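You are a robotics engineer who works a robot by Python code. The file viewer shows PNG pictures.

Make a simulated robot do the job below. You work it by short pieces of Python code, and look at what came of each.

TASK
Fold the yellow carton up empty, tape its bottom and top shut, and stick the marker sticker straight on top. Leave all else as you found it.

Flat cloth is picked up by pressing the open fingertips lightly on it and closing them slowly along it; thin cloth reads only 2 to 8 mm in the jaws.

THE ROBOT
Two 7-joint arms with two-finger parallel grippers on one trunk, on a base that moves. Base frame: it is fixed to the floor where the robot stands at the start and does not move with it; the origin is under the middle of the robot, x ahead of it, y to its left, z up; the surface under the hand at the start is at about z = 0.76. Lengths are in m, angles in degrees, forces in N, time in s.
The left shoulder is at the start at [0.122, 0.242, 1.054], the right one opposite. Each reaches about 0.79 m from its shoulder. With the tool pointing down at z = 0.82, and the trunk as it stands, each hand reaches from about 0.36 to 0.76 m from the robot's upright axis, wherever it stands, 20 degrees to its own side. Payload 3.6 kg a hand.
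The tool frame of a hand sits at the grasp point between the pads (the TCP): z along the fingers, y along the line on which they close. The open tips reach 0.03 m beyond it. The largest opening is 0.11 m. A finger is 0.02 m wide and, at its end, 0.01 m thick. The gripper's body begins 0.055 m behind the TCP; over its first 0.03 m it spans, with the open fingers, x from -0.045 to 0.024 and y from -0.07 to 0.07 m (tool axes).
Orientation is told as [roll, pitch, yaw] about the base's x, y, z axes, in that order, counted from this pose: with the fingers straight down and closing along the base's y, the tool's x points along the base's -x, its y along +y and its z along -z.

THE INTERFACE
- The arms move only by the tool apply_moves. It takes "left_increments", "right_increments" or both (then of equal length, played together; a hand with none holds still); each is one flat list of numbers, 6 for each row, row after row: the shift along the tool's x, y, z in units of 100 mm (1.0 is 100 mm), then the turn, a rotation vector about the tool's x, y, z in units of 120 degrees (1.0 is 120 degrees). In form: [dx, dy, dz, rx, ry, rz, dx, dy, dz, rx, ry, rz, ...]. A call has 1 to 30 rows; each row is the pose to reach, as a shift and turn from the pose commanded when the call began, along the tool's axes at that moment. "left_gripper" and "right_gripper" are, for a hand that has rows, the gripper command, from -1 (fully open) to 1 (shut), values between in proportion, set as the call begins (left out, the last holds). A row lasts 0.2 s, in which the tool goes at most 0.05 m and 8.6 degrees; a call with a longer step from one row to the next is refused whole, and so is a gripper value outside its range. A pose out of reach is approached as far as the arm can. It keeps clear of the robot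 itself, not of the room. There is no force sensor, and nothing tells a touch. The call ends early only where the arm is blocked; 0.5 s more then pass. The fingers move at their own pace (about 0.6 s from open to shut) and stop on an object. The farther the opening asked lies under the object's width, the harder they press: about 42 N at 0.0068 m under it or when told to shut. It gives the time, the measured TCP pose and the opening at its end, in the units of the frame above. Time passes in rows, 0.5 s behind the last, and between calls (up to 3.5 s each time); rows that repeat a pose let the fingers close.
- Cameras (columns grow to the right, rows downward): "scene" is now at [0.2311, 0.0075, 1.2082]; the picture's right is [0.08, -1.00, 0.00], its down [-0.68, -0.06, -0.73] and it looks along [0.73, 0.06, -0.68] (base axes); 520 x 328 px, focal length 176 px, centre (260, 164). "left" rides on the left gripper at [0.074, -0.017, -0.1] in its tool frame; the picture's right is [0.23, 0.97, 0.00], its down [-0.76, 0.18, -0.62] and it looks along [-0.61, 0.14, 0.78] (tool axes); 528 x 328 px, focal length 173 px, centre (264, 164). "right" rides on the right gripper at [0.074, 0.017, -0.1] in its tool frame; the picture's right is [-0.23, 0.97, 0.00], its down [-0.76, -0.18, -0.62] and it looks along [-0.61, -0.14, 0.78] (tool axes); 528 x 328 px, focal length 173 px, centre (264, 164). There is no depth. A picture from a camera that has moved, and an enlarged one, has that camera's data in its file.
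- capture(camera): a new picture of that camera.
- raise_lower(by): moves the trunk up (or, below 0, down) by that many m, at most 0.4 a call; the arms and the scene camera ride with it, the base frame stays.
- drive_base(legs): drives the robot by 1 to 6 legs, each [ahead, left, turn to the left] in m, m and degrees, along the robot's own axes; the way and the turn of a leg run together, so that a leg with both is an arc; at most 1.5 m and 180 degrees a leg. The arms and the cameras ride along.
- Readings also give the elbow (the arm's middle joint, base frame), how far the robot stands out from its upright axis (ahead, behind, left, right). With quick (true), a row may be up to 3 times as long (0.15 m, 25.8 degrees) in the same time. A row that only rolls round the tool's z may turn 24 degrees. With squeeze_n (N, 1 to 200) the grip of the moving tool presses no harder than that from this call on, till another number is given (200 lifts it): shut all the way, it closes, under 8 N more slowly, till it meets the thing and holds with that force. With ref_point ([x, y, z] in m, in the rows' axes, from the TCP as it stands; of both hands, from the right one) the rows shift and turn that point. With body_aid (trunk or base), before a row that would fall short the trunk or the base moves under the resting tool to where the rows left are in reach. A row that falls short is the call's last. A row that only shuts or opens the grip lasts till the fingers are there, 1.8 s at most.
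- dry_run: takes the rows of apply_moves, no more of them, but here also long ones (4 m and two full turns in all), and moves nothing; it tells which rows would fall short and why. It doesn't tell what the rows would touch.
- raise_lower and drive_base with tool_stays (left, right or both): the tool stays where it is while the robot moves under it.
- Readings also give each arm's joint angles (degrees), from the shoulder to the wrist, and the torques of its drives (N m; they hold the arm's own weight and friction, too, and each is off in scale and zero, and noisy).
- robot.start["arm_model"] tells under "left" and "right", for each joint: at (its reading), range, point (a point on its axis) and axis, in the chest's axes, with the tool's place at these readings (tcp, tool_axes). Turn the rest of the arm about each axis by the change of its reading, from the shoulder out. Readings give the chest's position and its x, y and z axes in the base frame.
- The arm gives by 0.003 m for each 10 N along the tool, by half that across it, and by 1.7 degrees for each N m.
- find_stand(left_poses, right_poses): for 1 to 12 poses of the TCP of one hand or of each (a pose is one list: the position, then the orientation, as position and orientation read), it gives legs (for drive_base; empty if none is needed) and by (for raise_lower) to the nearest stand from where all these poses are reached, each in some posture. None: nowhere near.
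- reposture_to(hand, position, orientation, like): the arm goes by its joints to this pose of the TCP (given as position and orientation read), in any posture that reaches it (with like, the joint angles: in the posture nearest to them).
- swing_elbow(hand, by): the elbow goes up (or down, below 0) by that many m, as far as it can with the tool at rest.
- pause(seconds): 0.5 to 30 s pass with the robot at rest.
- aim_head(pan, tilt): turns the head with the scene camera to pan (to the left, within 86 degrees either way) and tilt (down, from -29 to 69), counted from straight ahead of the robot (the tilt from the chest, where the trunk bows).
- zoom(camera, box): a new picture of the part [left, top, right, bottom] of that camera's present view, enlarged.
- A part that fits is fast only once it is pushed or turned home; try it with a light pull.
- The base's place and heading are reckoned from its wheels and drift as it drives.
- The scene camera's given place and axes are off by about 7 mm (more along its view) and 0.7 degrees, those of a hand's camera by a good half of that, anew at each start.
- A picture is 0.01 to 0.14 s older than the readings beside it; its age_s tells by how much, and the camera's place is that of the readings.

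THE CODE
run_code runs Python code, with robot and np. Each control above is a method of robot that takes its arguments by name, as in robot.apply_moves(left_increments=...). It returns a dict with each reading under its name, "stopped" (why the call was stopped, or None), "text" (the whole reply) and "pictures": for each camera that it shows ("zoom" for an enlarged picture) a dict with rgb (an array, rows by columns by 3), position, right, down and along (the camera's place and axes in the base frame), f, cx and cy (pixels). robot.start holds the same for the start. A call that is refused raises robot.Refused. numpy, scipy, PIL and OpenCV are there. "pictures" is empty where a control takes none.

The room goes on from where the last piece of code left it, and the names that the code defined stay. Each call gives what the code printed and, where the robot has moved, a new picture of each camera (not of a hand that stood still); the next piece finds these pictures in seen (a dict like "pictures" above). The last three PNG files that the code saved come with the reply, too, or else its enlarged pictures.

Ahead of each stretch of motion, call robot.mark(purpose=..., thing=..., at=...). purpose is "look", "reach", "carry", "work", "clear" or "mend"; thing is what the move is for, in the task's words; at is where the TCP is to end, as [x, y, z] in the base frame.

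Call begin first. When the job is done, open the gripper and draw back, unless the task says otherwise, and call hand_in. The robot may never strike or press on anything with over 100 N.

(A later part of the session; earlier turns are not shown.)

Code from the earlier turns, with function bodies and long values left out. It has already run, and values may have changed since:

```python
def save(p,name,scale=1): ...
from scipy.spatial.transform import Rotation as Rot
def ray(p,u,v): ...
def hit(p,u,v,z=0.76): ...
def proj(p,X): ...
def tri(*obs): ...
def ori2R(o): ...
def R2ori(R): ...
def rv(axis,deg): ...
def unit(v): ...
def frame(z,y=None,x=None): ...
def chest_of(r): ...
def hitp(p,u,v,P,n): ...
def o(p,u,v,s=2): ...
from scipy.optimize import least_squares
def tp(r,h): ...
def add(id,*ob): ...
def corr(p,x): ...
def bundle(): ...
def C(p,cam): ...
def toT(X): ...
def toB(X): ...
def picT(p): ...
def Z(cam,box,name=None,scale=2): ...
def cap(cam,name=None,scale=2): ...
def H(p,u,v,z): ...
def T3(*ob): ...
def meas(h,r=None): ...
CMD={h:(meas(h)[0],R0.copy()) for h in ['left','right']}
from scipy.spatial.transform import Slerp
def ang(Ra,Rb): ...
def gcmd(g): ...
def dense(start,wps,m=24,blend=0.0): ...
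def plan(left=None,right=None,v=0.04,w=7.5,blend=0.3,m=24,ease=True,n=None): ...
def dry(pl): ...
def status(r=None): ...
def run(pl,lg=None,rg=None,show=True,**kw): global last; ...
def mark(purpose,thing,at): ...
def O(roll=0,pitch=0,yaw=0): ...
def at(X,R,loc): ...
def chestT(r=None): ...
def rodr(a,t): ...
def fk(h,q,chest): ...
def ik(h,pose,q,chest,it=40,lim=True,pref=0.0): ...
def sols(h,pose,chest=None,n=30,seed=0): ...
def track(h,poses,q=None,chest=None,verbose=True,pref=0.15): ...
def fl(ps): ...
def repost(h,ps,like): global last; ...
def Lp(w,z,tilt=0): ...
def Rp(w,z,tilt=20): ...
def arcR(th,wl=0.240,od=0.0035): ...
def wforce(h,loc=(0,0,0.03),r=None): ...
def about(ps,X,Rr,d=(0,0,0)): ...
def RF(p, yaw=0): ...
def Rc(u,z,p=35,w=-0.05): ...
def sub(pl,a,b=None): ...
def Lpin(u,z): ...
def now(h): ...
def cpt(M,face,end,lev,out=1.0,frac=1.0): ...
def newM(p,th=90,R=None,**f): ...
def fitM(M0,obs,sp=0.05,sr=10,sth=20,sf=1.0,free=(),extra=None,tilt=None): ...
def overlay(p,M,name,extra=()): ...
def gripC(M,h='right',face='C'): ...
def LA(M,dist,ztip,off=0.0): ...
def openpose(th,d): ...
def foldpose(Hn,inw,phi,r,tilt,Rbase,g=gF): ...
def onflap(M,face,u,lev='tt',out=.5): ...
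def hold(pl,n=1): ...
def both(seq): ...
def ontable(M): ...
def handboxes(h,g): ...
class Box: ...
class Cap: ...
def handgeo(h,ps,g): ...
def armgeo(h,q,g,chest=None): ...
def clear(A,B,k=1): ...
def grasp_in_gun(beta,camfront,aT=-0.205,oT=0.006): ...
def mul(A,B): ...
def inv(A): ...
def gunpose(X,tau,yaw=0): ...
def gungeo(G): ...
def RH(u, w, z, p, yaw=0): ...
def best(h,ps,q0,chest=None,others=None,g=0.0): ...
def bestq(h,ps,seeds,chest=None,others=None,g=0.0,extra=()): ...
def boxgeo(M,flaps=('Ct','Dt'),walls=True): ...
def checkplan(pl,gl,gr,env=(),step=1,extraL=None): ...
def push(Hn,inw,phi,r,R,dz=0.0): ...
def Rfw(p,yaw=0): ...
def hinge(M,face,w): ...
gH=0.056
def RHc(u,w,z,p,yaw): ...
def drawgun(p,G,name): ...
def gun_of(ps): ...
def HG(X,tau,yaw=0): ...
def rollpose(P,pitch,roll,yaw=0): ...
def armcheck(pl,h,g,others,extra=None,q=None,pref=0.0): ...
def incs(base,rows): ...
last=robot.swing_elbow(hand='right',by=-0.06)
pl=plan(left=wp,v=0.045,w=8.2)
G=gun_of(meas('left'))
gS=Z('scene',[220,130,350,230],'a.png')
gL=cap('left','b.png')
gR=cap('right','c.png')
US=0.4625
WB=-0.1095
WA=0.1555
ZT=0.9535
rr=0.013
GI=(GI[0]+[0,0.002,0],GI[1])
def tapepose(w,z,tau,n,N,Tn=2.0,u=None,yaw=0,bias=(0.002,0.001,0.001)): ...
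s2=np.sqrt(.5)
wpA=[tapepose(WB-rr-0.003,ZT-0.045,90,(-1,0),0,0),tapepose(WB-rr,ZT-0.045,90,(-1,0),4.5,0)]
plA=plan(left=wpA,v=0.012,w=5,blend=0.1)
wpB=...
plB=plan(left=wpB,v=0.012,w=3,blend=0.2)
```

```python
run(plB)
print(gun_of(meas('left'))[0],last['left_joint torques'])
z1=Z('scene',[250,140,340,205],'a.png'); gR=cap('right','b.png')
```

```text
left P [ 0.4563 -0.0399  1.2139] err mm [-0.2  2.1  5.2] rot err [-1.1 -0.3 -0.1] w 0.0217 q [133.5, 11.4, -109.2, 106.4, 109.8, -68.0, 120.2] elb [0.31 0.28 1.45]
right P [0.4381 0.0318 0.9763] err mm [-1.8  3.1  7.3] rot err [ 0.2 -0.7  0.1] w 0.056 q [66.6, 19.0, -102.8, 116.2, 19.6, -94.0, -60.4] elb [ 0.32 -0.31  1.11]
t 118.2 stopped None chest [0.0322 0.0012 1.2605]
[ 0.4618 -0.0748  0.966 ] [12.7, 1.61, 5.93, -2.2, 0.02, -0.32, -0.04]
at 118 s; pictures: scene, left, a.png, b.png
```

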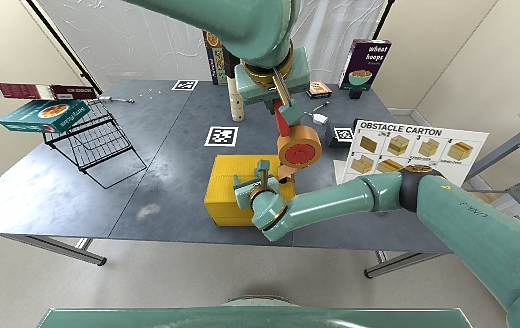

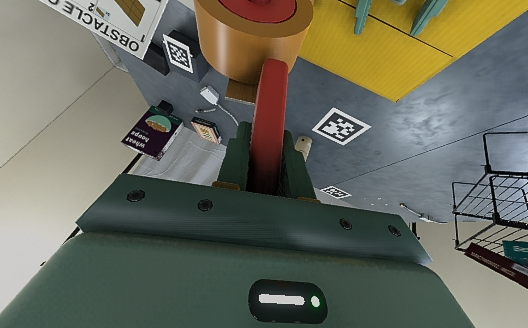

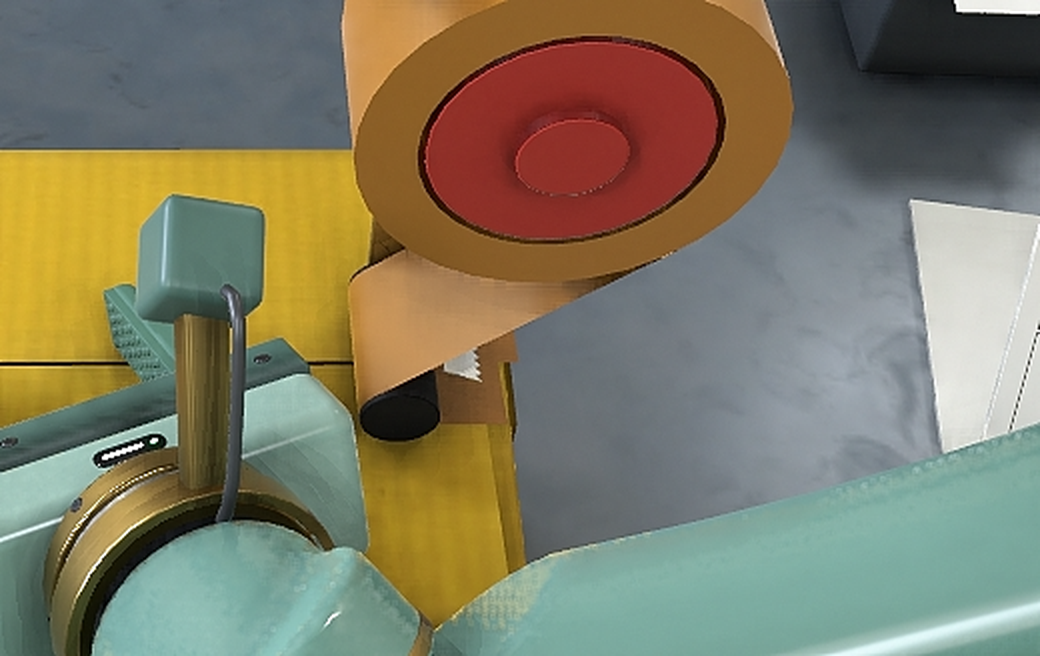

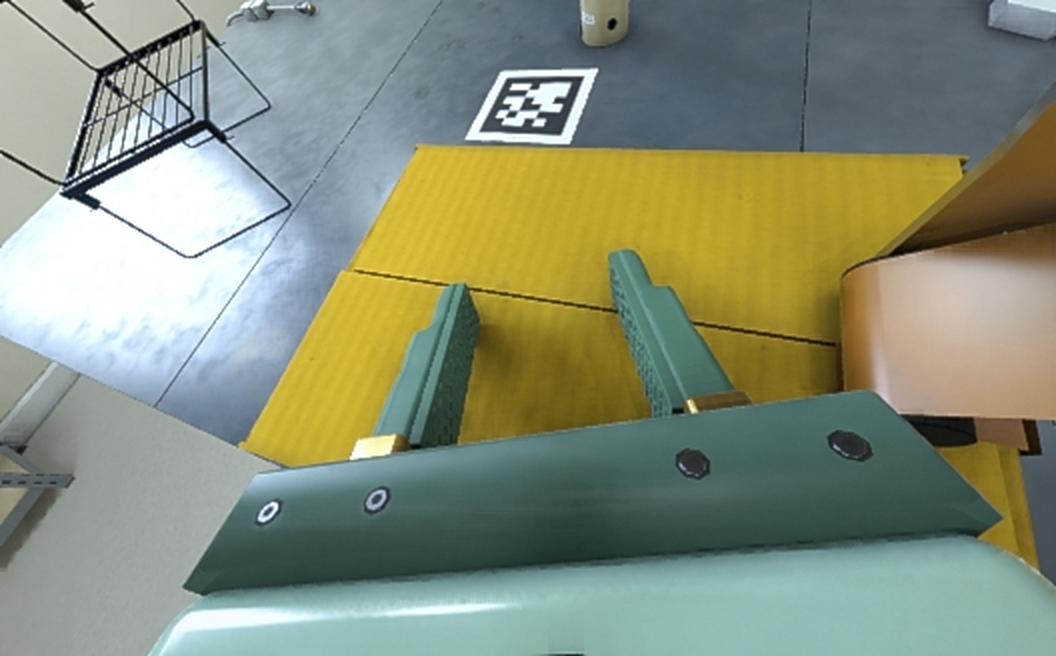

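```python
gH2=0.02
hp2=RHc(US-0.060,0.025,ZT-0.008,32,30)
wpR=[RHc(US-0.008,0.039,ZT+0.005,27.5,23),RHc(US-0.057,0.026,ZT+0.006,31.5,29.5),hp2]
plR=plan(right=wpR,v=0.022,w=6)
qh2=armcheck(plR,'right',gH2,{'left':armgeo('left',last['left_joint angles'],0.022)+gungeo(gun_of(meas('left')))}); dry(plR)
wpC=[tapepose(0.02,ZT+rr,62,(0,1),10),tapepose(WA-0.035,ZT+rr,47,(0,1),9),tapepose(WA-0.004,ZT+rr,42,(0,1),8),tapepose(WA-0.001+rr*s2,ZT-0.002+rr*s2,37,(1,1),6),tapepose(WA+rr,ZT-0.006,33,(1,0),5),tapepose(WA+rr,ZT-0.045,32,(1,0),5)]
plC=plan(left=wpC,v=0.02,w=3,blend=0.2)
armcheck(plC,'left',0.022,{'right':armgeo('right',qh2,gH2)},extra=lambda ps:gungeo(gun_of(ps)),pref=0.1); dry(plC)
```

```text
3 [  69   25 -106  127   23  -92  -65] e 0.000 elb [ 0.31 -0.35  1.12] wr [ 0.25 -0.07  1.08]
4 [  68   25 -107  127   22  -91  -65] e 0.000 elb [ 0.31 -0.35  1.12] wr [ 0.25 -0.07  1.07]
{'left': ((0.009, 'r.body', 'g.nose'), 0)}
DRY 5 every row is in reach
3 [118  29 -96 118 101 -79 122] e 0.000 elb [0.32 0.37 1.37] wr [0.36 0.08 1.36]
7 [106  48 -87 126  98 -78 112] e 0.000 elb [0.28 0.46 1.31] wr [0.36 0.18 1.34]
11 [ 94  66 -78 128 100 -68  94] e 0.000 elb [0.21 0.52 1.26] wr [0.36 0.28 1.31]
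15 [ 83  80 -72 124 112 -55  68] e 0.000 elb [0.13 0.55 1.25] wr [0.36 0.37 1.28]
19 [ 71  88 -69 113 137 -48  34] e 0.000 elb [0.09 0.55 1.25] wr [0.36 0.46 1.24]
23 [ 58  88 -69 105 160 -43   4] e 0.000 elb [0.09 0.55 1.24] wr [0.36 0.5  1.16]
24 [ 54  87 -67 104 161 -43   2] e 0.000 elb [0.09 0.55 1.24] wr [0.36 0.5  1.15]
{'right': ((0.011, 'g.nose', 'r.f1'), 5)}
DRY 25 every row is in reach
at 118 s; pictures: scene
```

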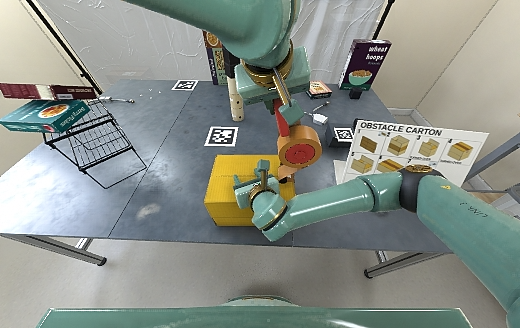

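```python
mark('work','near flap of the yellow carton (steady it clear of the tape gun)',hp2[0])
run(plR,rg=gcmd(gH2))
Gm=gun_of(meas('left')); print(Gm[0])
assert abs(Gm[0][2]-0.966)<0.004 and meas('right')[0][2]-CMD['right'][0][2]>0.003
mark('work','tape gun (tape the bottom of the carton)',wpC[-1][0])
plC1=plan(left=wpC[:2],v=0.02,w=3,blend=0.2)
run(plC1)
print(gun_of(meas('left'))[0],last['left_joint torques'])
z1=Z('scene',[180,130,310,230],'a.png'); gR=cap('right','b.png')
```

```text
left P [ 0.4563 -0.0401  1.2139] err mm [-0.2  1.8  5.2] rot err [-1.1 -0.3 -0.1] w 0.0217 q [133.5, 11.3, -109.2, 106.4, 109.8, -68.0, 120.3] elb [0.31 0.28 1.45]
right P [0.3839 0.0156 0.977 ] err mm [-3.2  3.7  7.1] rot err [ 0.4 -0.9 -0.2] w 0.0196 q [67.1, 24.8, -105.4, 128.0, 21.9, -93.2, -64.6] elb [ 0.31 -0.35  1.11]
t 119.6 stopped None chest [0.0321 0.0011 1.2607]
[ 0.4617 -0.075   0.966 ]
left P [0.4565 0.2783 1.1597] err mm [-0.   1.1  4.1] rot err [-3.6 -0.   0.1] w 0.0218 q [116.1, 83.4, -109.9, 121.1, 122.6, -44.7, 53.1] elb [0.12 0.55 1.27]
right P [0.3841 0.0145 0.9767] err mm [-2.9  2.6  6.8] rot err [ 0.4 -0.8 -0.2] w 0.0196 q [67.2, 24.7, -105.5, 127.8, 22.0, -92.9, -64.7] elb [ 0.31 -0.35  1.12]
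t 123.8 stopped None chest [0.0325 0.0019 1.2609]
[0.4607 0.1191 0.9665] [6.47, -3.98, 5.75, -0.66, -1.39, -1.83, -0.6]
at 124 s; pictures: scene, right, left, a.png, b.png
```

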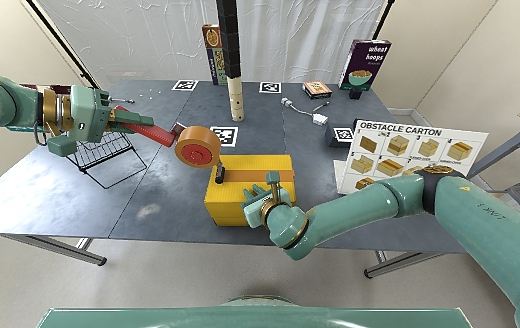

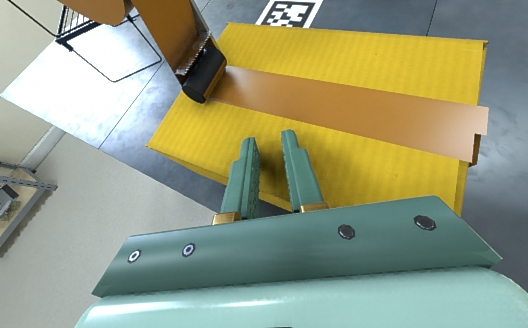

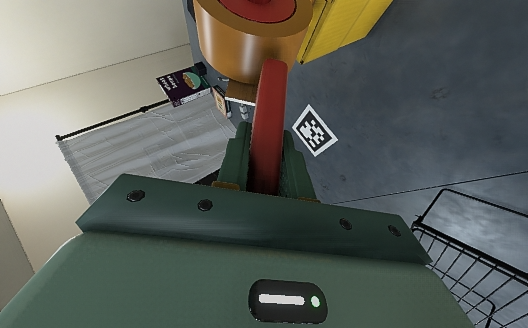

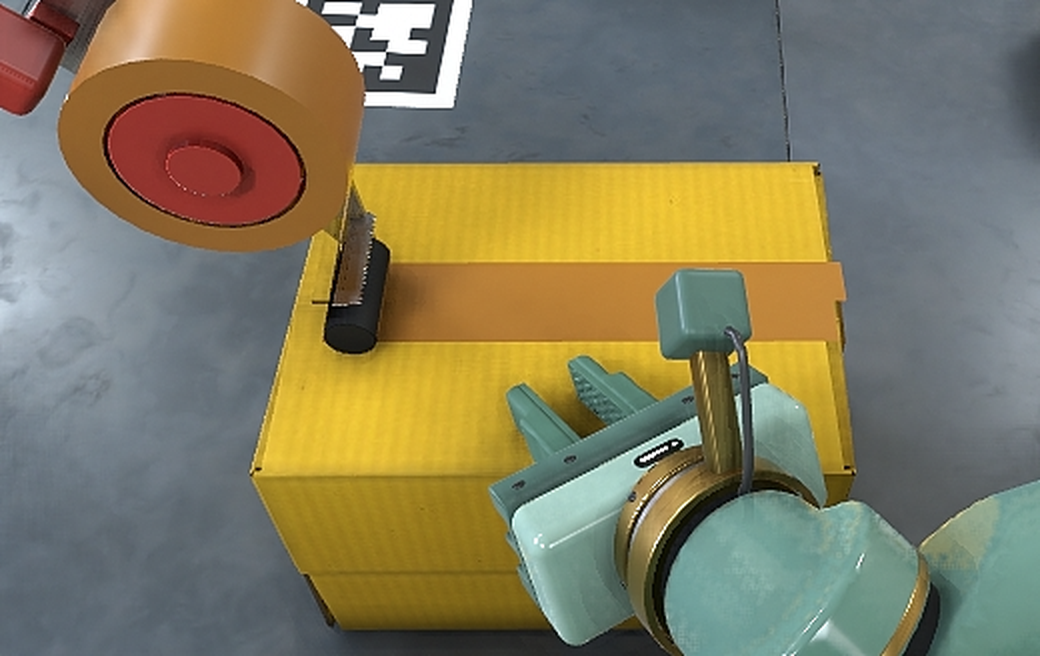

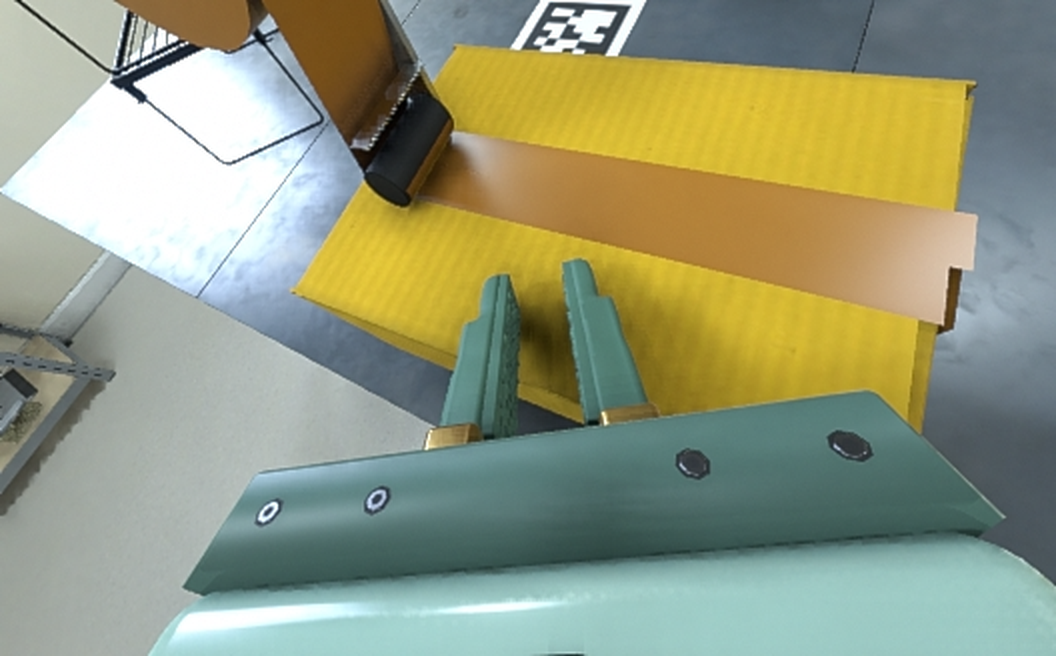

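```python
plC2=plan(left=wpC[2:],v=0.018,w=2.5,blend=0.2)
dry(plC2)
run(plC2)
G=gun_of(meas('left')); print(G[0],'tau',np.degrees(np.arcsin(-G[1][2,0])),last['left_joint torques'])
z1=Z('scene',[160,140,250,210],'a.png'); gR=cap('right','b.png'); gL=cap('left','c.png')
```

```text
DRY 10 every row is in reach
left P [0.4581 0.3723 1.0607] err mm [ 1.6 13.2 -5.6] rot err [ 1.4 -3.9  0.6] w 0.0354 q [85.3, 88.6, -100.9, 103.8, 167.3, -39.9, -8.9] elb [0.09 0.55 1.24]
right P [0.3847 0.016  0.9746] err mm [-2.3  4.1  4.7] rot err [-0.  -0.4 -0.3] w 0.0196 q [67.2, 24.7, -105.4, 127.8, 22.6, -93.2, -64.9] elb [ 0.31 -0.35  1.11]
t 126.4 stopped None chest [0.0347 0.0027 1.2589]
[0.4751 0.182  0.8987] tau 33.29148681371785 [-2.24, -2.02, -4.67, 3.66, 23.85, -4.82, -2.15]
at 126 s; pictures: scene, left, a.png, b.png, c.png
```

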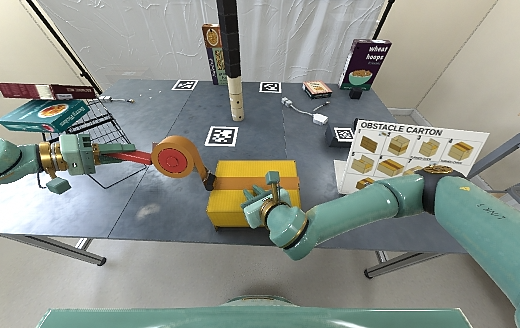

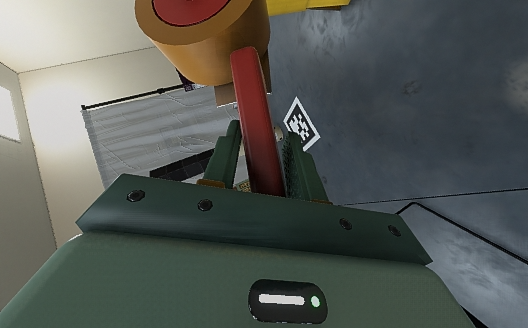

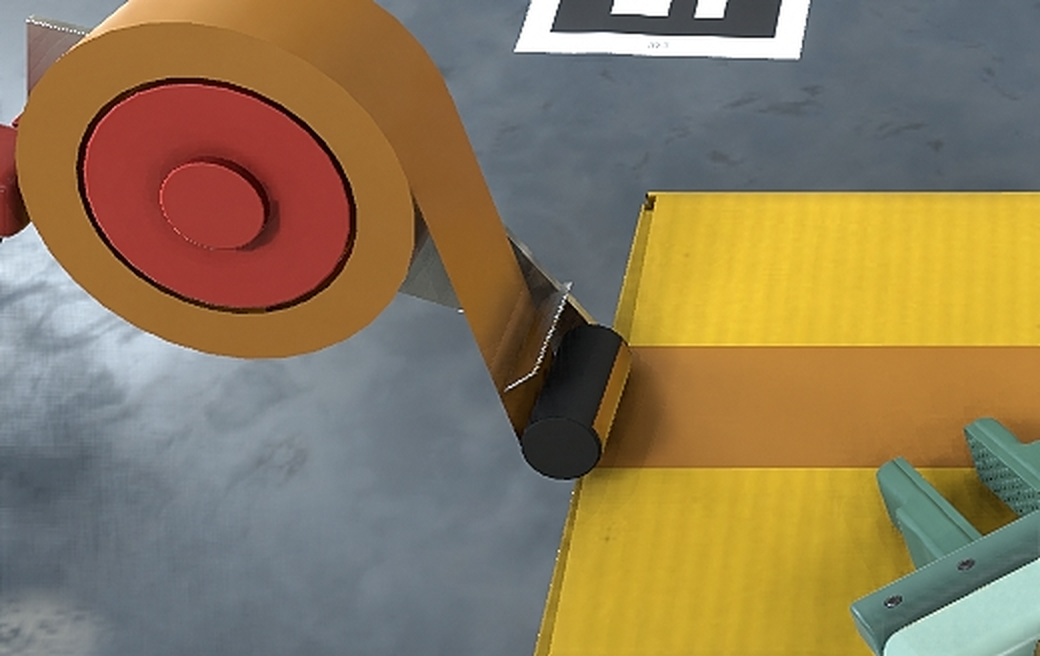

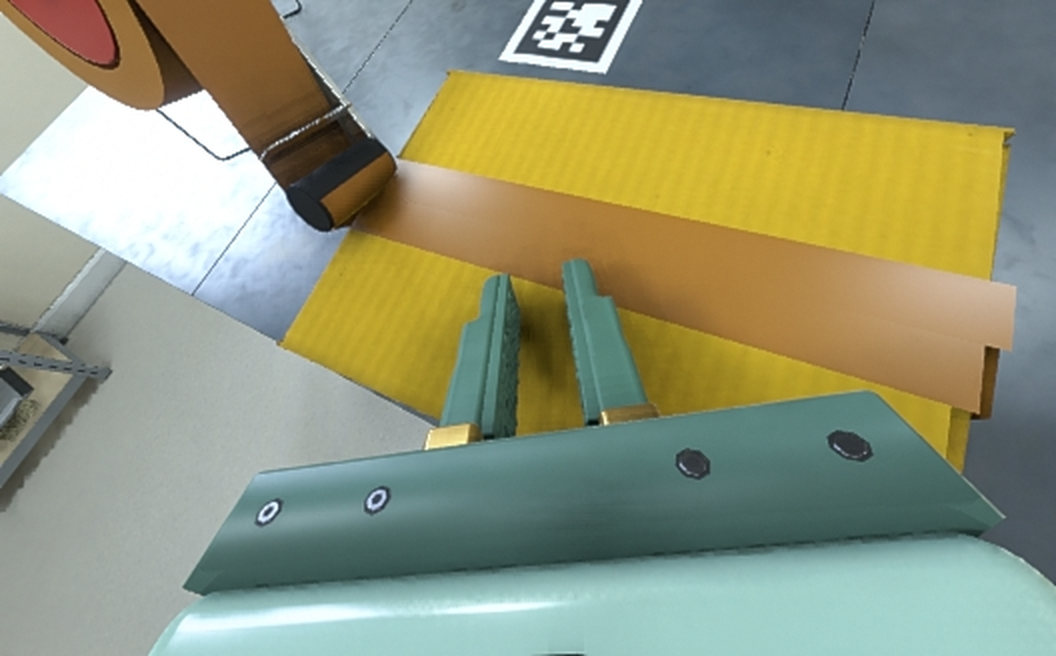

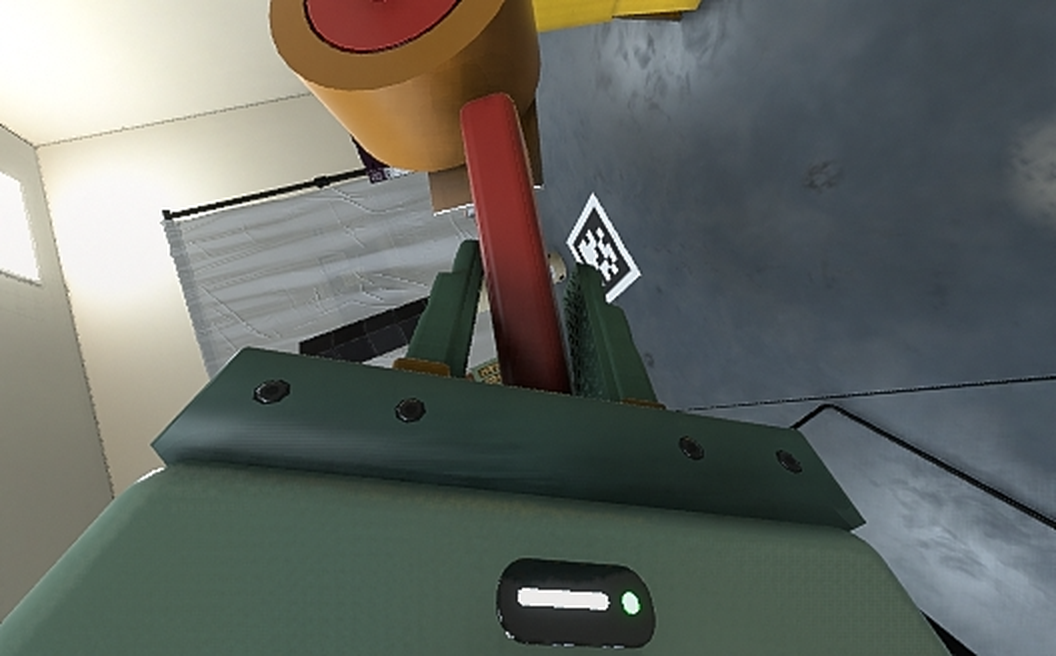

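```python
r=robot.capture(camera='scene'); print({k:v for k,v in r.items() if k not in('pictures','text')})
print(last['text'])
mS=Z('scene',[130,120,320,245],'a.png'); m2=Z('scene',[0,100,170,210],'b.png')
print('corner pts',T3((z1,648,193),(gR,448,71)),'tape edge near',T3((z1,585,467),(gR,355,229)),'roller end',T3((z1,561,447),(gR,308,208)))
print([H(gR,u_,v_,0.951) for u_,v_ in [(448,71),(1014,130),(279,345)]])
```

```text
{'stopped': None, 'taken': ''}
time: 126.4
left_position: [0.6507, 0.6075, 1.0607]
left_orientation: [-62.1, -19.5, 14.9]
left_width: 0.0354
left_joint angles: [85.3, 88.6, -100.9, 103.8, 167.3, -39.9, -8.9]
left_joint torques: [-2.24, -2.02, -4.67, 3.66, 23.85, -4.82, -2.15]
left_elbow: [0.3277, 0.8617, 1.2432]
right_position: [0.5051, 0.2741, 0.9746]
right_orientation: [0.4, 58.3, -161.9]
right_width: 0.0196
right_joint angles: [67.2, 24.7, -105.4, 127.8, 22.6, -93.2, -64.9]
right_joint torques: [8.0, -0.3, 1.87, 1.39, 0.92, 0.2, 0.04]
right_elbow: [0.3582, -0.0652, 1.1129]
left joints allow a turn about the tool's z of: [170.0, -170.0]
trunk travel left (down, up): [-0.374, 0.389]
robot x, y, heading: [0.1253, 0.3378, -11.7]
stands out: [0.482, 0.297, 0.611, 0.41]
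chest position: [0.1599, 0.3336, 1.2589]
chest axes: [[0.9744, -0.2062, -0.0898], [0.2069, 0.9784, -0.0008], [0.088, -0.0179, 0.996]]
head pan, tilt: [0.1, 50.0]
corner pts (array([0.5272, 0.1402, 0.9528]), [0.0009, 0.0009]) tape edge near (array([0.4127, 0.1433, 0.949 ]), [0.0013, 0.0013]) roller end (array([0.4044, 0.1439, 0.9754]), [0.0004, 0.0004])
[array([0.5281, 0.1419, 0.951 ]), array([ 0.5286, -0.1227,  0.951 ]), array([0.3409, 0.1429, 0.951 ])]
at 126 s; pictures: a.png, b.png
```

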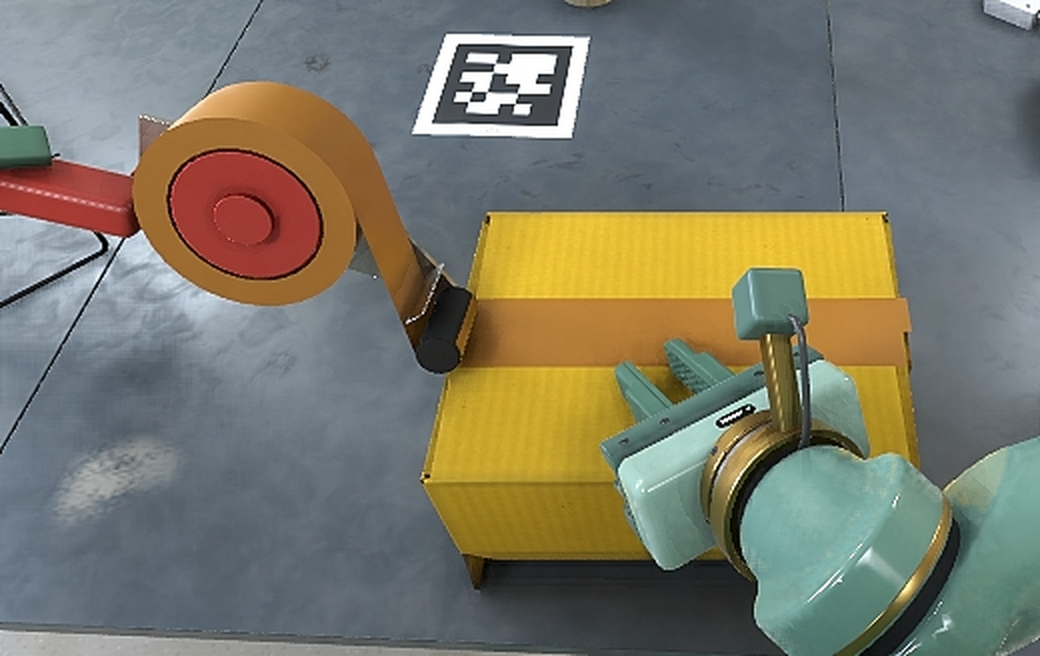

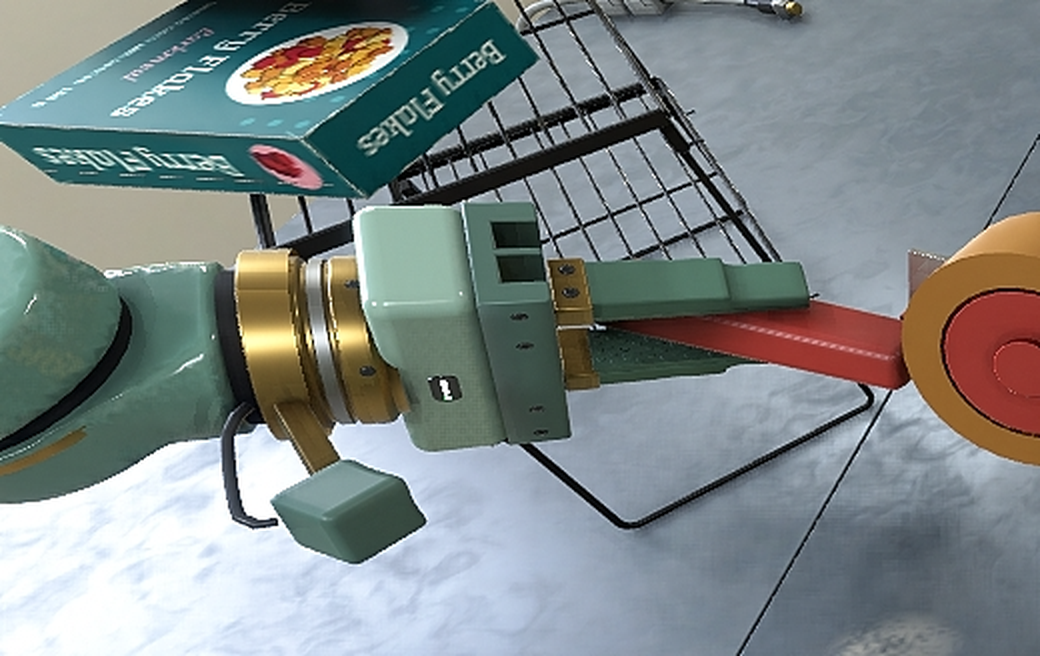

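```python
Hm=meas('left')
def ray(p,u,v):
    d=np.array(p['along'])+np.array(p['right'])*(u/2-p['cx'])/p['f']+np.array(p['down'])*(v/2-p['cy'])/p['f']; return np.array(p['position']),d/np.linalg.norm(d)
Gn=gun_of(Hm)
def ingun(p,u,v,G,o):
    c,d=ray(p,u,v); c=G[1].T@(c-G[0]); d=G[1].T@d; return c+d*(o-c[2])/d[2]
PC=ingun(gL,452,192,Gn,-0.026); HE=ingun(gL,553,119,Gn,0.017); print(PC,HE)
HUB=np.array([-0.107,0.058,0.025]); RN=np.array([0,0,0.025]); RF=np.array([0,0,-0.025])
def fitG(G0,obs,sp=0.03,sr=20):
    def mk(x): return (G0[0]+x[:3],Rot.from_rotvec(np.radians(x[3:])).as_matrix()@G0[1])
    def res(x):
        G=mk(x);o_=[]
        for p,u,v,loc,s in obs:
            X=G[0]+G[1]@np.array(loc); dist=(X-p['position'])@p['along']; o_+=list((proj(p,X)*2-[u,v])*dist/(2*p['f'])/s)
        return np.r_[o_,x[:3]/sp,x[3:]/sr]
    so=least_squares(res,np.zeros(6),x_scale=[.01]*3+[1]*3); print('res',np.round(np.linalg.norm(res(so.x)[:2*len(obs)].reshape(-1,2),axis=1)*[o[4]*1000 for o in obs],1)); return mk(so.x)
obs=[(gL,433,211,PC,0.001),(gL,487,98,HE,0.001),(mS,245.5,214.5,HUB,0.0015),(mS,438,355,RN,0.0015),(mS,140,117,PC,0.002),(gR,308,208,RN,0.0015),(gR,378,158,RF,0.003)]
Gf=fitG(Gn,obs,0.1,30)
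GIf=mul(inv(Gf),Hm)
print('roller',Gf[0],'axes',Gf[1].T); print('hand in gun',GIf[0],'rot vs nominal (tool axes)',np.degrees(Rot.from_matrix(GIf[1].T@GI[1]).as_rotvec()))
drawgun(mS,Gf,'a.png');drawgun(gL,Gf,'b.png');drawgun(gR,Gf,'c.png')
```

```text
[-0.1786  0.0705 -0.026 ] [-0.1678  0.0316  0.017 ]
res [1.  1.7 3.6 0.2 2.5 1.5 1.6]
roller [0.4294 0.1444 0.9662] axes [[-0.0991 -0.9607 -0.2593]
 [ 0.3095 -0.2774  0.9095]
 [-0.9457  0.0099  0.3249]]
hand in gun [-0.2464  0.0316  0.0058] rot vs nominal (tool axes) [  4.5944  10.6341 -26.2038]
at 126 s; pictures: a.png, b.png, c.png
```

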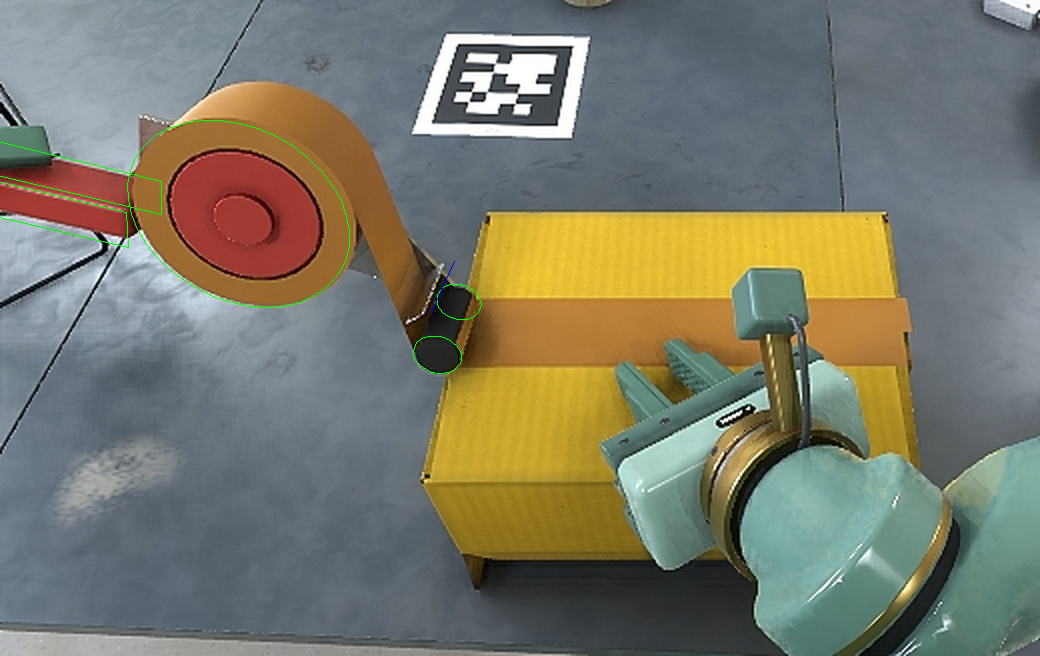

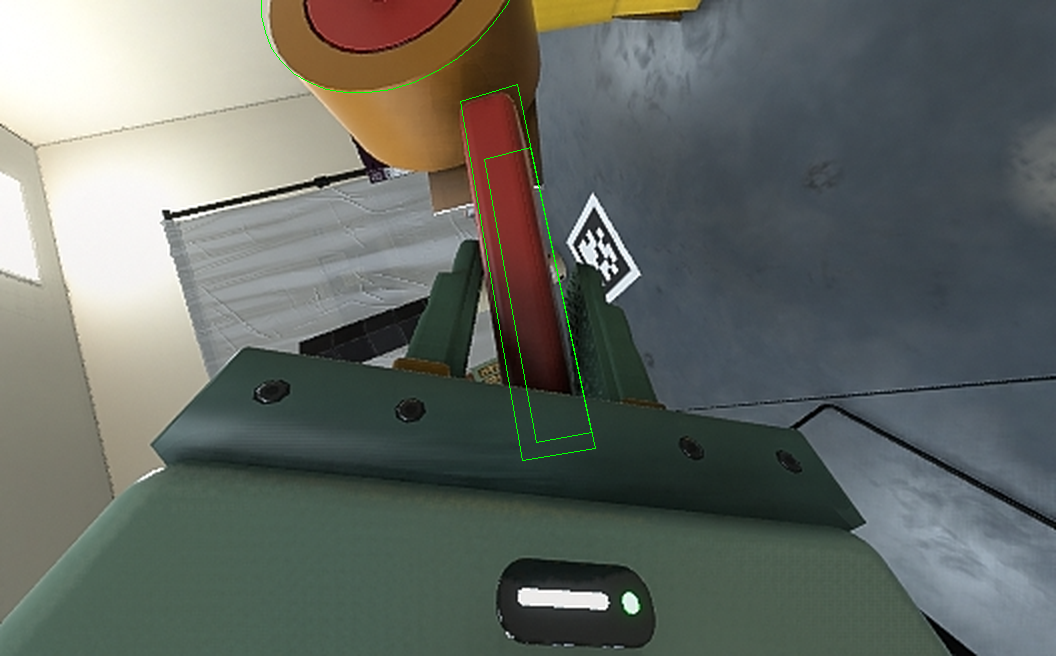

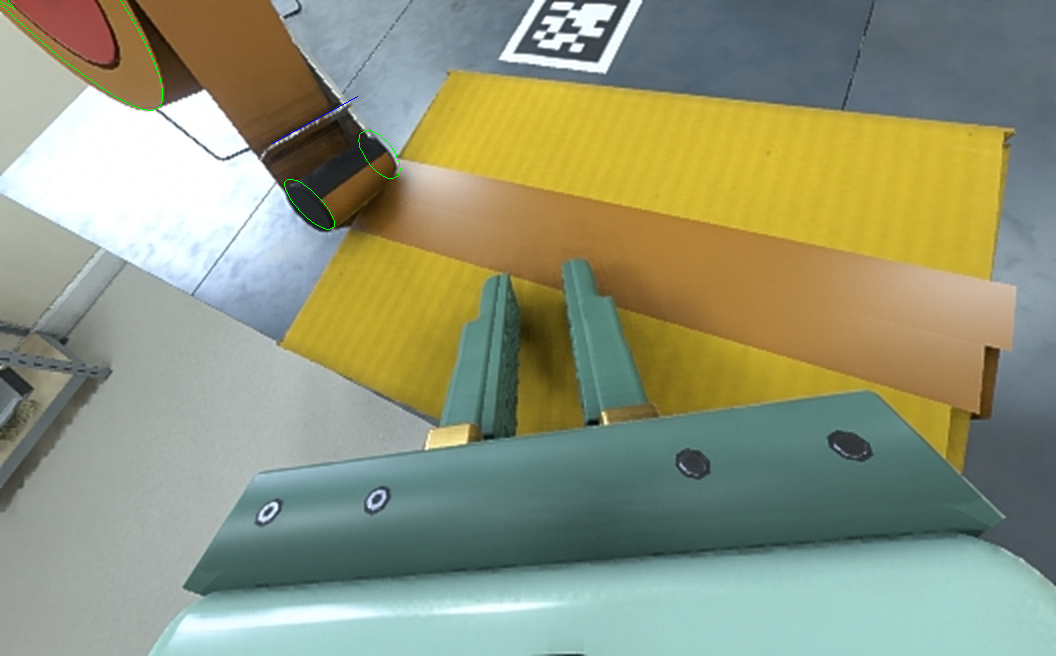

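```python
a_t=GIf[1].T@np.array([1.,0,0]); print('a in tool',a_t,'angle from z',np.degrees(np.arccos(a_t[2])), 'b in tool',GIf[1].T@np.array([0,1.,0]))
# smallest turn that lays the handle flat between the pads again
bt=GIf[1].T@np.array([0,1.,0]); axx=np.cross(bt,[0,1,0]); Ru=rv(axx,np.degrees(np.arcsin(np.linalg.norm(axx)))); a2=Ru@a_t; print('after',a2,np.degrees(np.arctan2(a2[0],a2[2])))
GIold=GI
GI=grasp_in_gun(51,True,aT=-0.2464,oT=0.0058); GI=(GI[0]+[0,0.002,0],GI[1])
US=0.436; WA=0.147; ZT=0.951
fin=tapepose(WA,ZT+rr,40,(0,1),3,1)
def lerp(A,B,s): return (A[0]+(B[0]-A[0])*s,Slerp([0,1],Rot.from_matrix([A[1],B[1]]))(s).as_matrix())
Gend=gunpose((US,WA,ZT+rr),40)
D0=mul(inv(Hm),CMD['left']); D1=mul(inv(mul(Gend,GI)),fin)
rows=[mul(mul(lerp(Gf,Gend,s),lerp(GIf,GI,s)),lerp(D0,D1,s)) for s in np.linspace(0,1,9)[1:]]
print([ (round(float(np.linalg.norm(b_[0]-a_[0])),3),round(ang(a_[1],b_[1]),1)) for a_,b_ in zip([CMD['left']]+rows,rows)], fin[0],CMD['left'][0])
plU={'left':rows}; dry(plU)
qU=armcheck(plU,'left',0.03,{'right':armgeo('right',last['right_joint angles'],gH2)},q=np.minimum(last['left_joint angles'],163))
endw=tapepose(WA+rr,ZT-0.045,36,(1,0),4)
for q0_ in ([85,88,-100,104,160,-40,-9],[50,85,-65,104,150,-40,0],[30,70,-40,104,130,-40,0],[20,50,-20,104,110,-50,0]):
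    q,e,a,pts=ik('left',endw,q0_,chestT(),it=60); print(np.round(q),'%.4f'%e,np.round(pts[3],2),np.round(pts[5],2))
```

```text
a in tool [ 0.5789 -0.3182  0.7507] angle from z 41.34626191948068 b in tool [-0.4458 -0.8944 -0.0353]
after [ 0.3701 -0.5692  0.7342] 26.752058784562134
[(0.011, np.float64(1.5)), (0.011, np.float64(1.5)), (0.011, np.float64(1.5)), (0.011, np.float64(1.5)), (0.011, np.float64(1.5)), (0.011, np.float64(1.5)), (0.011, np.float64(1.5)), (0.011, np.float64(1.6))] [0.4282 0.3187 1.1399] [0.4565 0.3591 1.0663]
DRY 8 every row is in reach
3 [ 90  92 -96 116 142 -36  20] e 0.000 elb [0.07 0.56 1.25] wr [0.34 0.47 1.2 ]
7 [ 91  96 -91 128 118 -33  45] e 0.000 elb [0.05 0.56 1.26] wr [0.31 0.43 1.23]
{'right': ((0.279, 'l.f-1', 'r.body'), 7)}
[ 83.  95. -98. 121. 142. -22.   8.] 0.0000 [0.05 0.56 1.25] [0.31 0.46 1.16]
[ 48.  96. -65. 121. 152. -19.  -1.] 0.0000 [0.06 0.56 1.27] [0.31 0.46 1.16]
[ 25.  98. -45. 121. 164. -17. -14.] 0.0000 [0.07 0.56 1.28] [0.31 0.46 1.16]
[-32.  76.  26. 121. 121. -35.  31.] 0.0001 [0.04 0.55 1.19] [0.31 0.46 1.16]
at 126 s; pictures: scene
```

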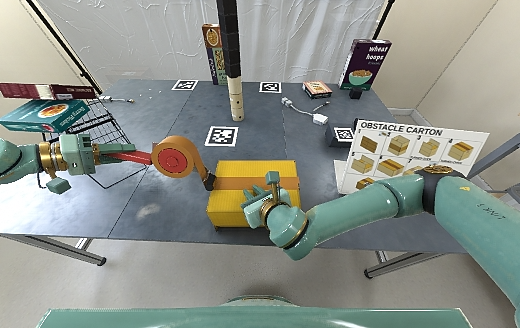

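```python
GI=grasp_in_gun(49,True,aT=-0.2464,oT=0.0058); GI=(GI[0]+[0,0.002,0],GI[1])
fin=tapepose(WA,ZT+rr,40,(0,1),2.5,0.5); D1=mul(inv(mul(Gend,GI)),fin)
rows=[mul(mul(lerp(Gf,Gend,s),lerp(GIf,GI,s)),lerp(D0,D1,s)) for s in np.linspace(0,1,8)[1:]]
mark('mend','tape gun (unload the twisted grip)',fin[0])
run({'left':rows})
print(last['left_joint torques'])
Gn=gun_of(meas('left'))
mS=Z('scene',[130,120,320,245],'a.png'); gR=cap('right','b.png'); gL=cap('left','c.png')
drawgun(mS,Gn,'a.png');drawgun(gR,Gn,'b.png');drawgun(gL,Gn,'c.png')
```

```text
left P [0.4292 0.3198 1.1386] err mm [ 1.   2.1 -2.5] rot err [-0.3  0.1 -0.3] w 0.0216 q [70.4, 97.0, -72.7, 128.3, 117.1, -26.9, 42.5] elb [0.05 0.56 1.27]
right P [0.386  0.0145 0.9759] err mm [-1.1  2.6  6. ] rot err [ 0.2 -0.7 -0.2] w 0.0196 q [67.6, 24.6, -105.6, 128.0, 22.5, -93.3, -64.4] elb [ 0.31 -0.34  1.12]
t 129.1 stopped None chest [0.034  0.002  1.2593]
[7.92, 4.29, 11.76, 0.21, 0.73, 1.45, 0.22]
at 129 s; pictures: scene, left, a.png, b.png, c.png
```

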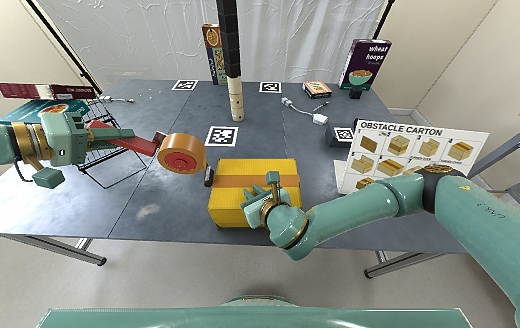

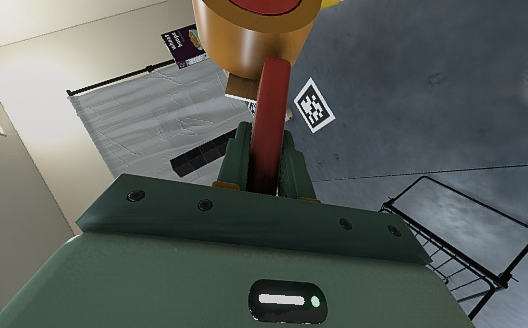

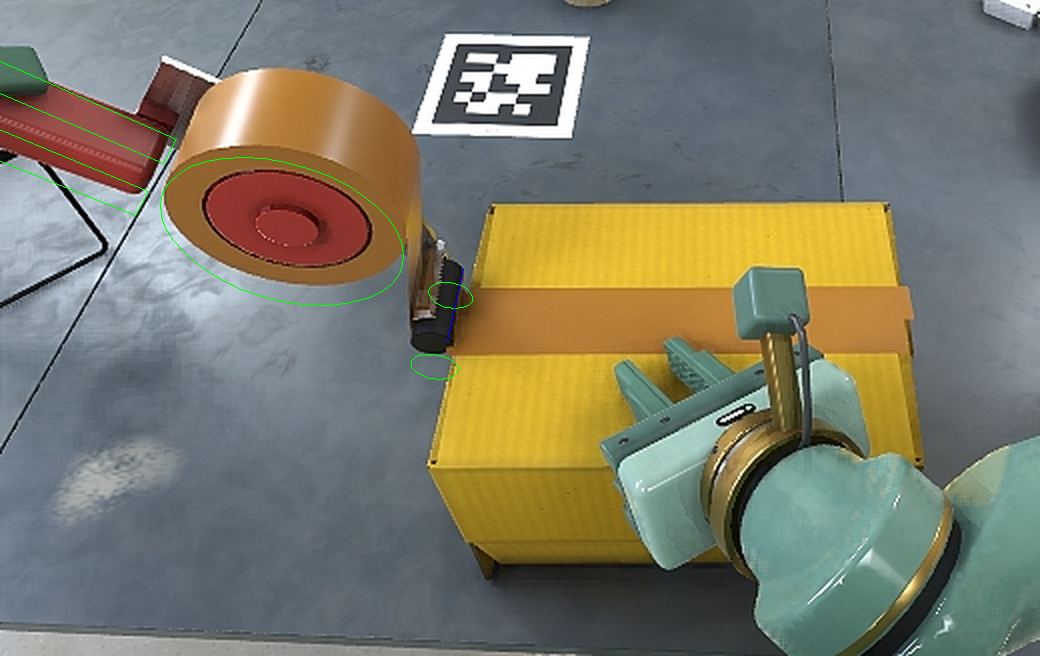

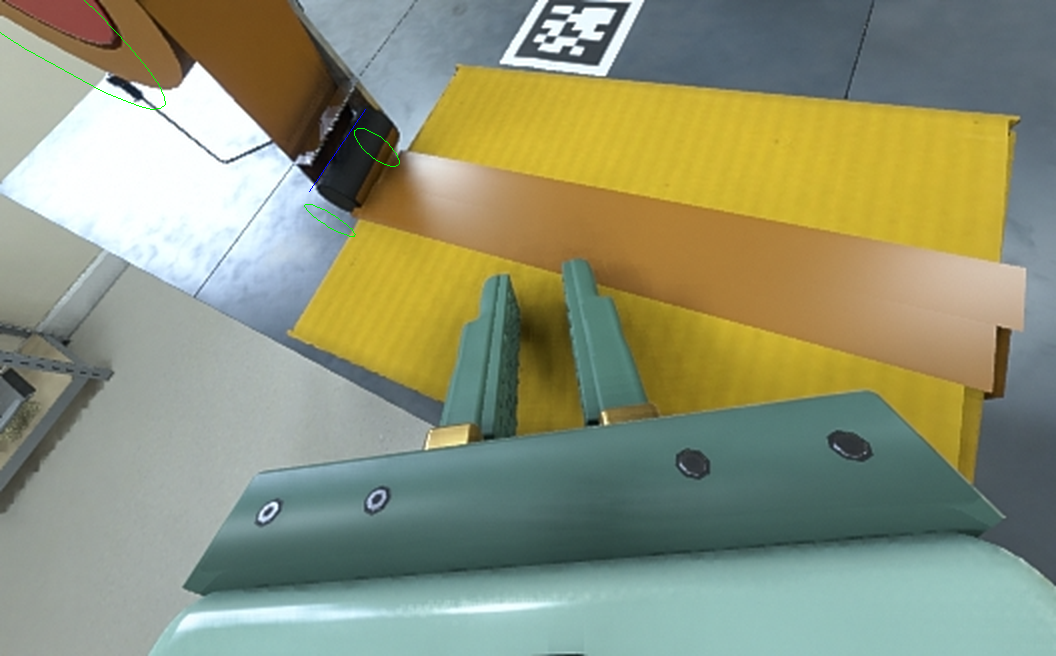

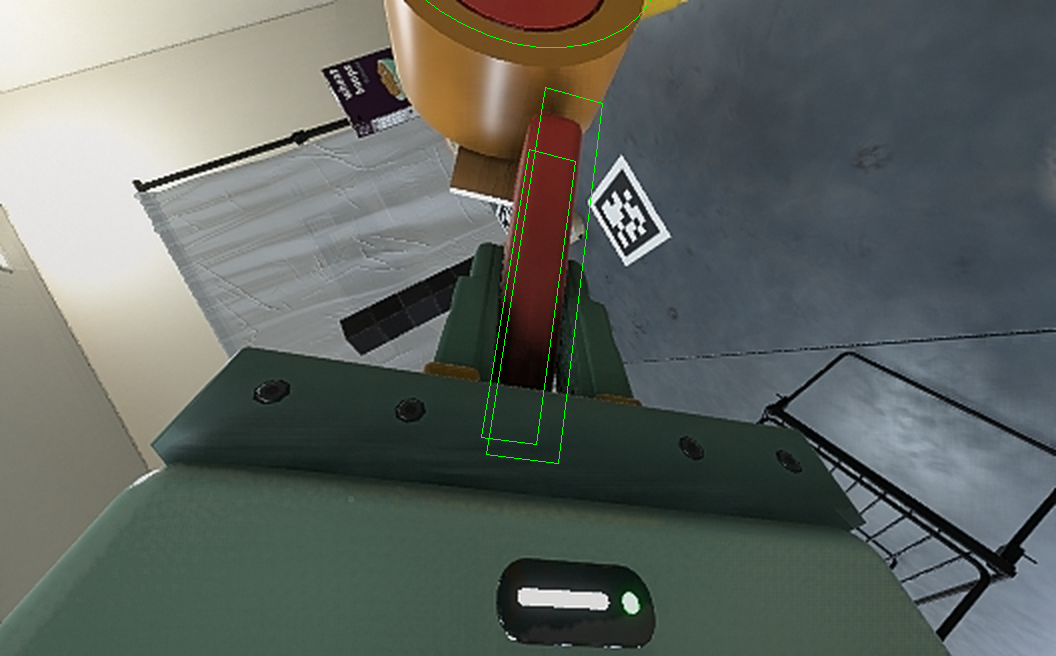

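```python
Hm=meas('left')
obs=[(gL,451,188,PC,0.001),(gL,556,116,HE,0.001),(mS,287,218,HUB,0.0015),(mS,430,343,RN,0.0015),(mS,162,57,PC,0.002),(gR,335,200,RN,0.0015),(gR,382,130,RF,0.003)]
Gf=fitG(Gn,obs,0.1,30); GIf=mul(inv(Gf),Hm)
print('roller',Gf[0],'axes',Gf[1].T); print('hand in gun',GIf[0],'rot vs nominal (tool axes)',np.degrees(Rot.from_matrix(GIf[1].T@GI[1]).as_rotvec()))
for a_,b_ in [((492,204),(458,66)),((428,465),(288,334)),((890,203),(1020,118)),((472,288),(408,153)),((450,354),(356,219))]: print(T3((mS,*a_),(gR,*b_)))
drawgun(mS,Gf,'a.png');drawgun(gR,Gf,'b.png'); z1=Z('scene',[185,155,235,195],'c.png')
```

```text
res [0.7 0.4 0.8 1.4 2.7 1.9 4.8]
roller [0.4465 0.1552 0.9606] axes [[ 0.0485 -0.7566 -0.6521]
 [ 0.031  -0.6514  0.7581]
 [-0.9983 -0.057  -0.0081]]
hand in gun [-0.2414  0.0271  0.0065] rot vs nominal (tool axes) [-2.0217 -3.0858 -0.7534]
(array([0.5257, 0.277 , 1.0067]), [0.0336, 0.0336])
(array([0.4194, 0.2499, 1.0109]), [0.0338, 0.0338])
(array([0.8042, 0.2585, 0.7828]), [0.0164, 0.0164])
(array([0.4882, 0.2677, 1.0075]), [0.034, 0.034])
(array([0.4597, 0.2614, 1.0099]), [0.034, 0.034])
at 129 s; pictures: a.png, b.png, c.png
```

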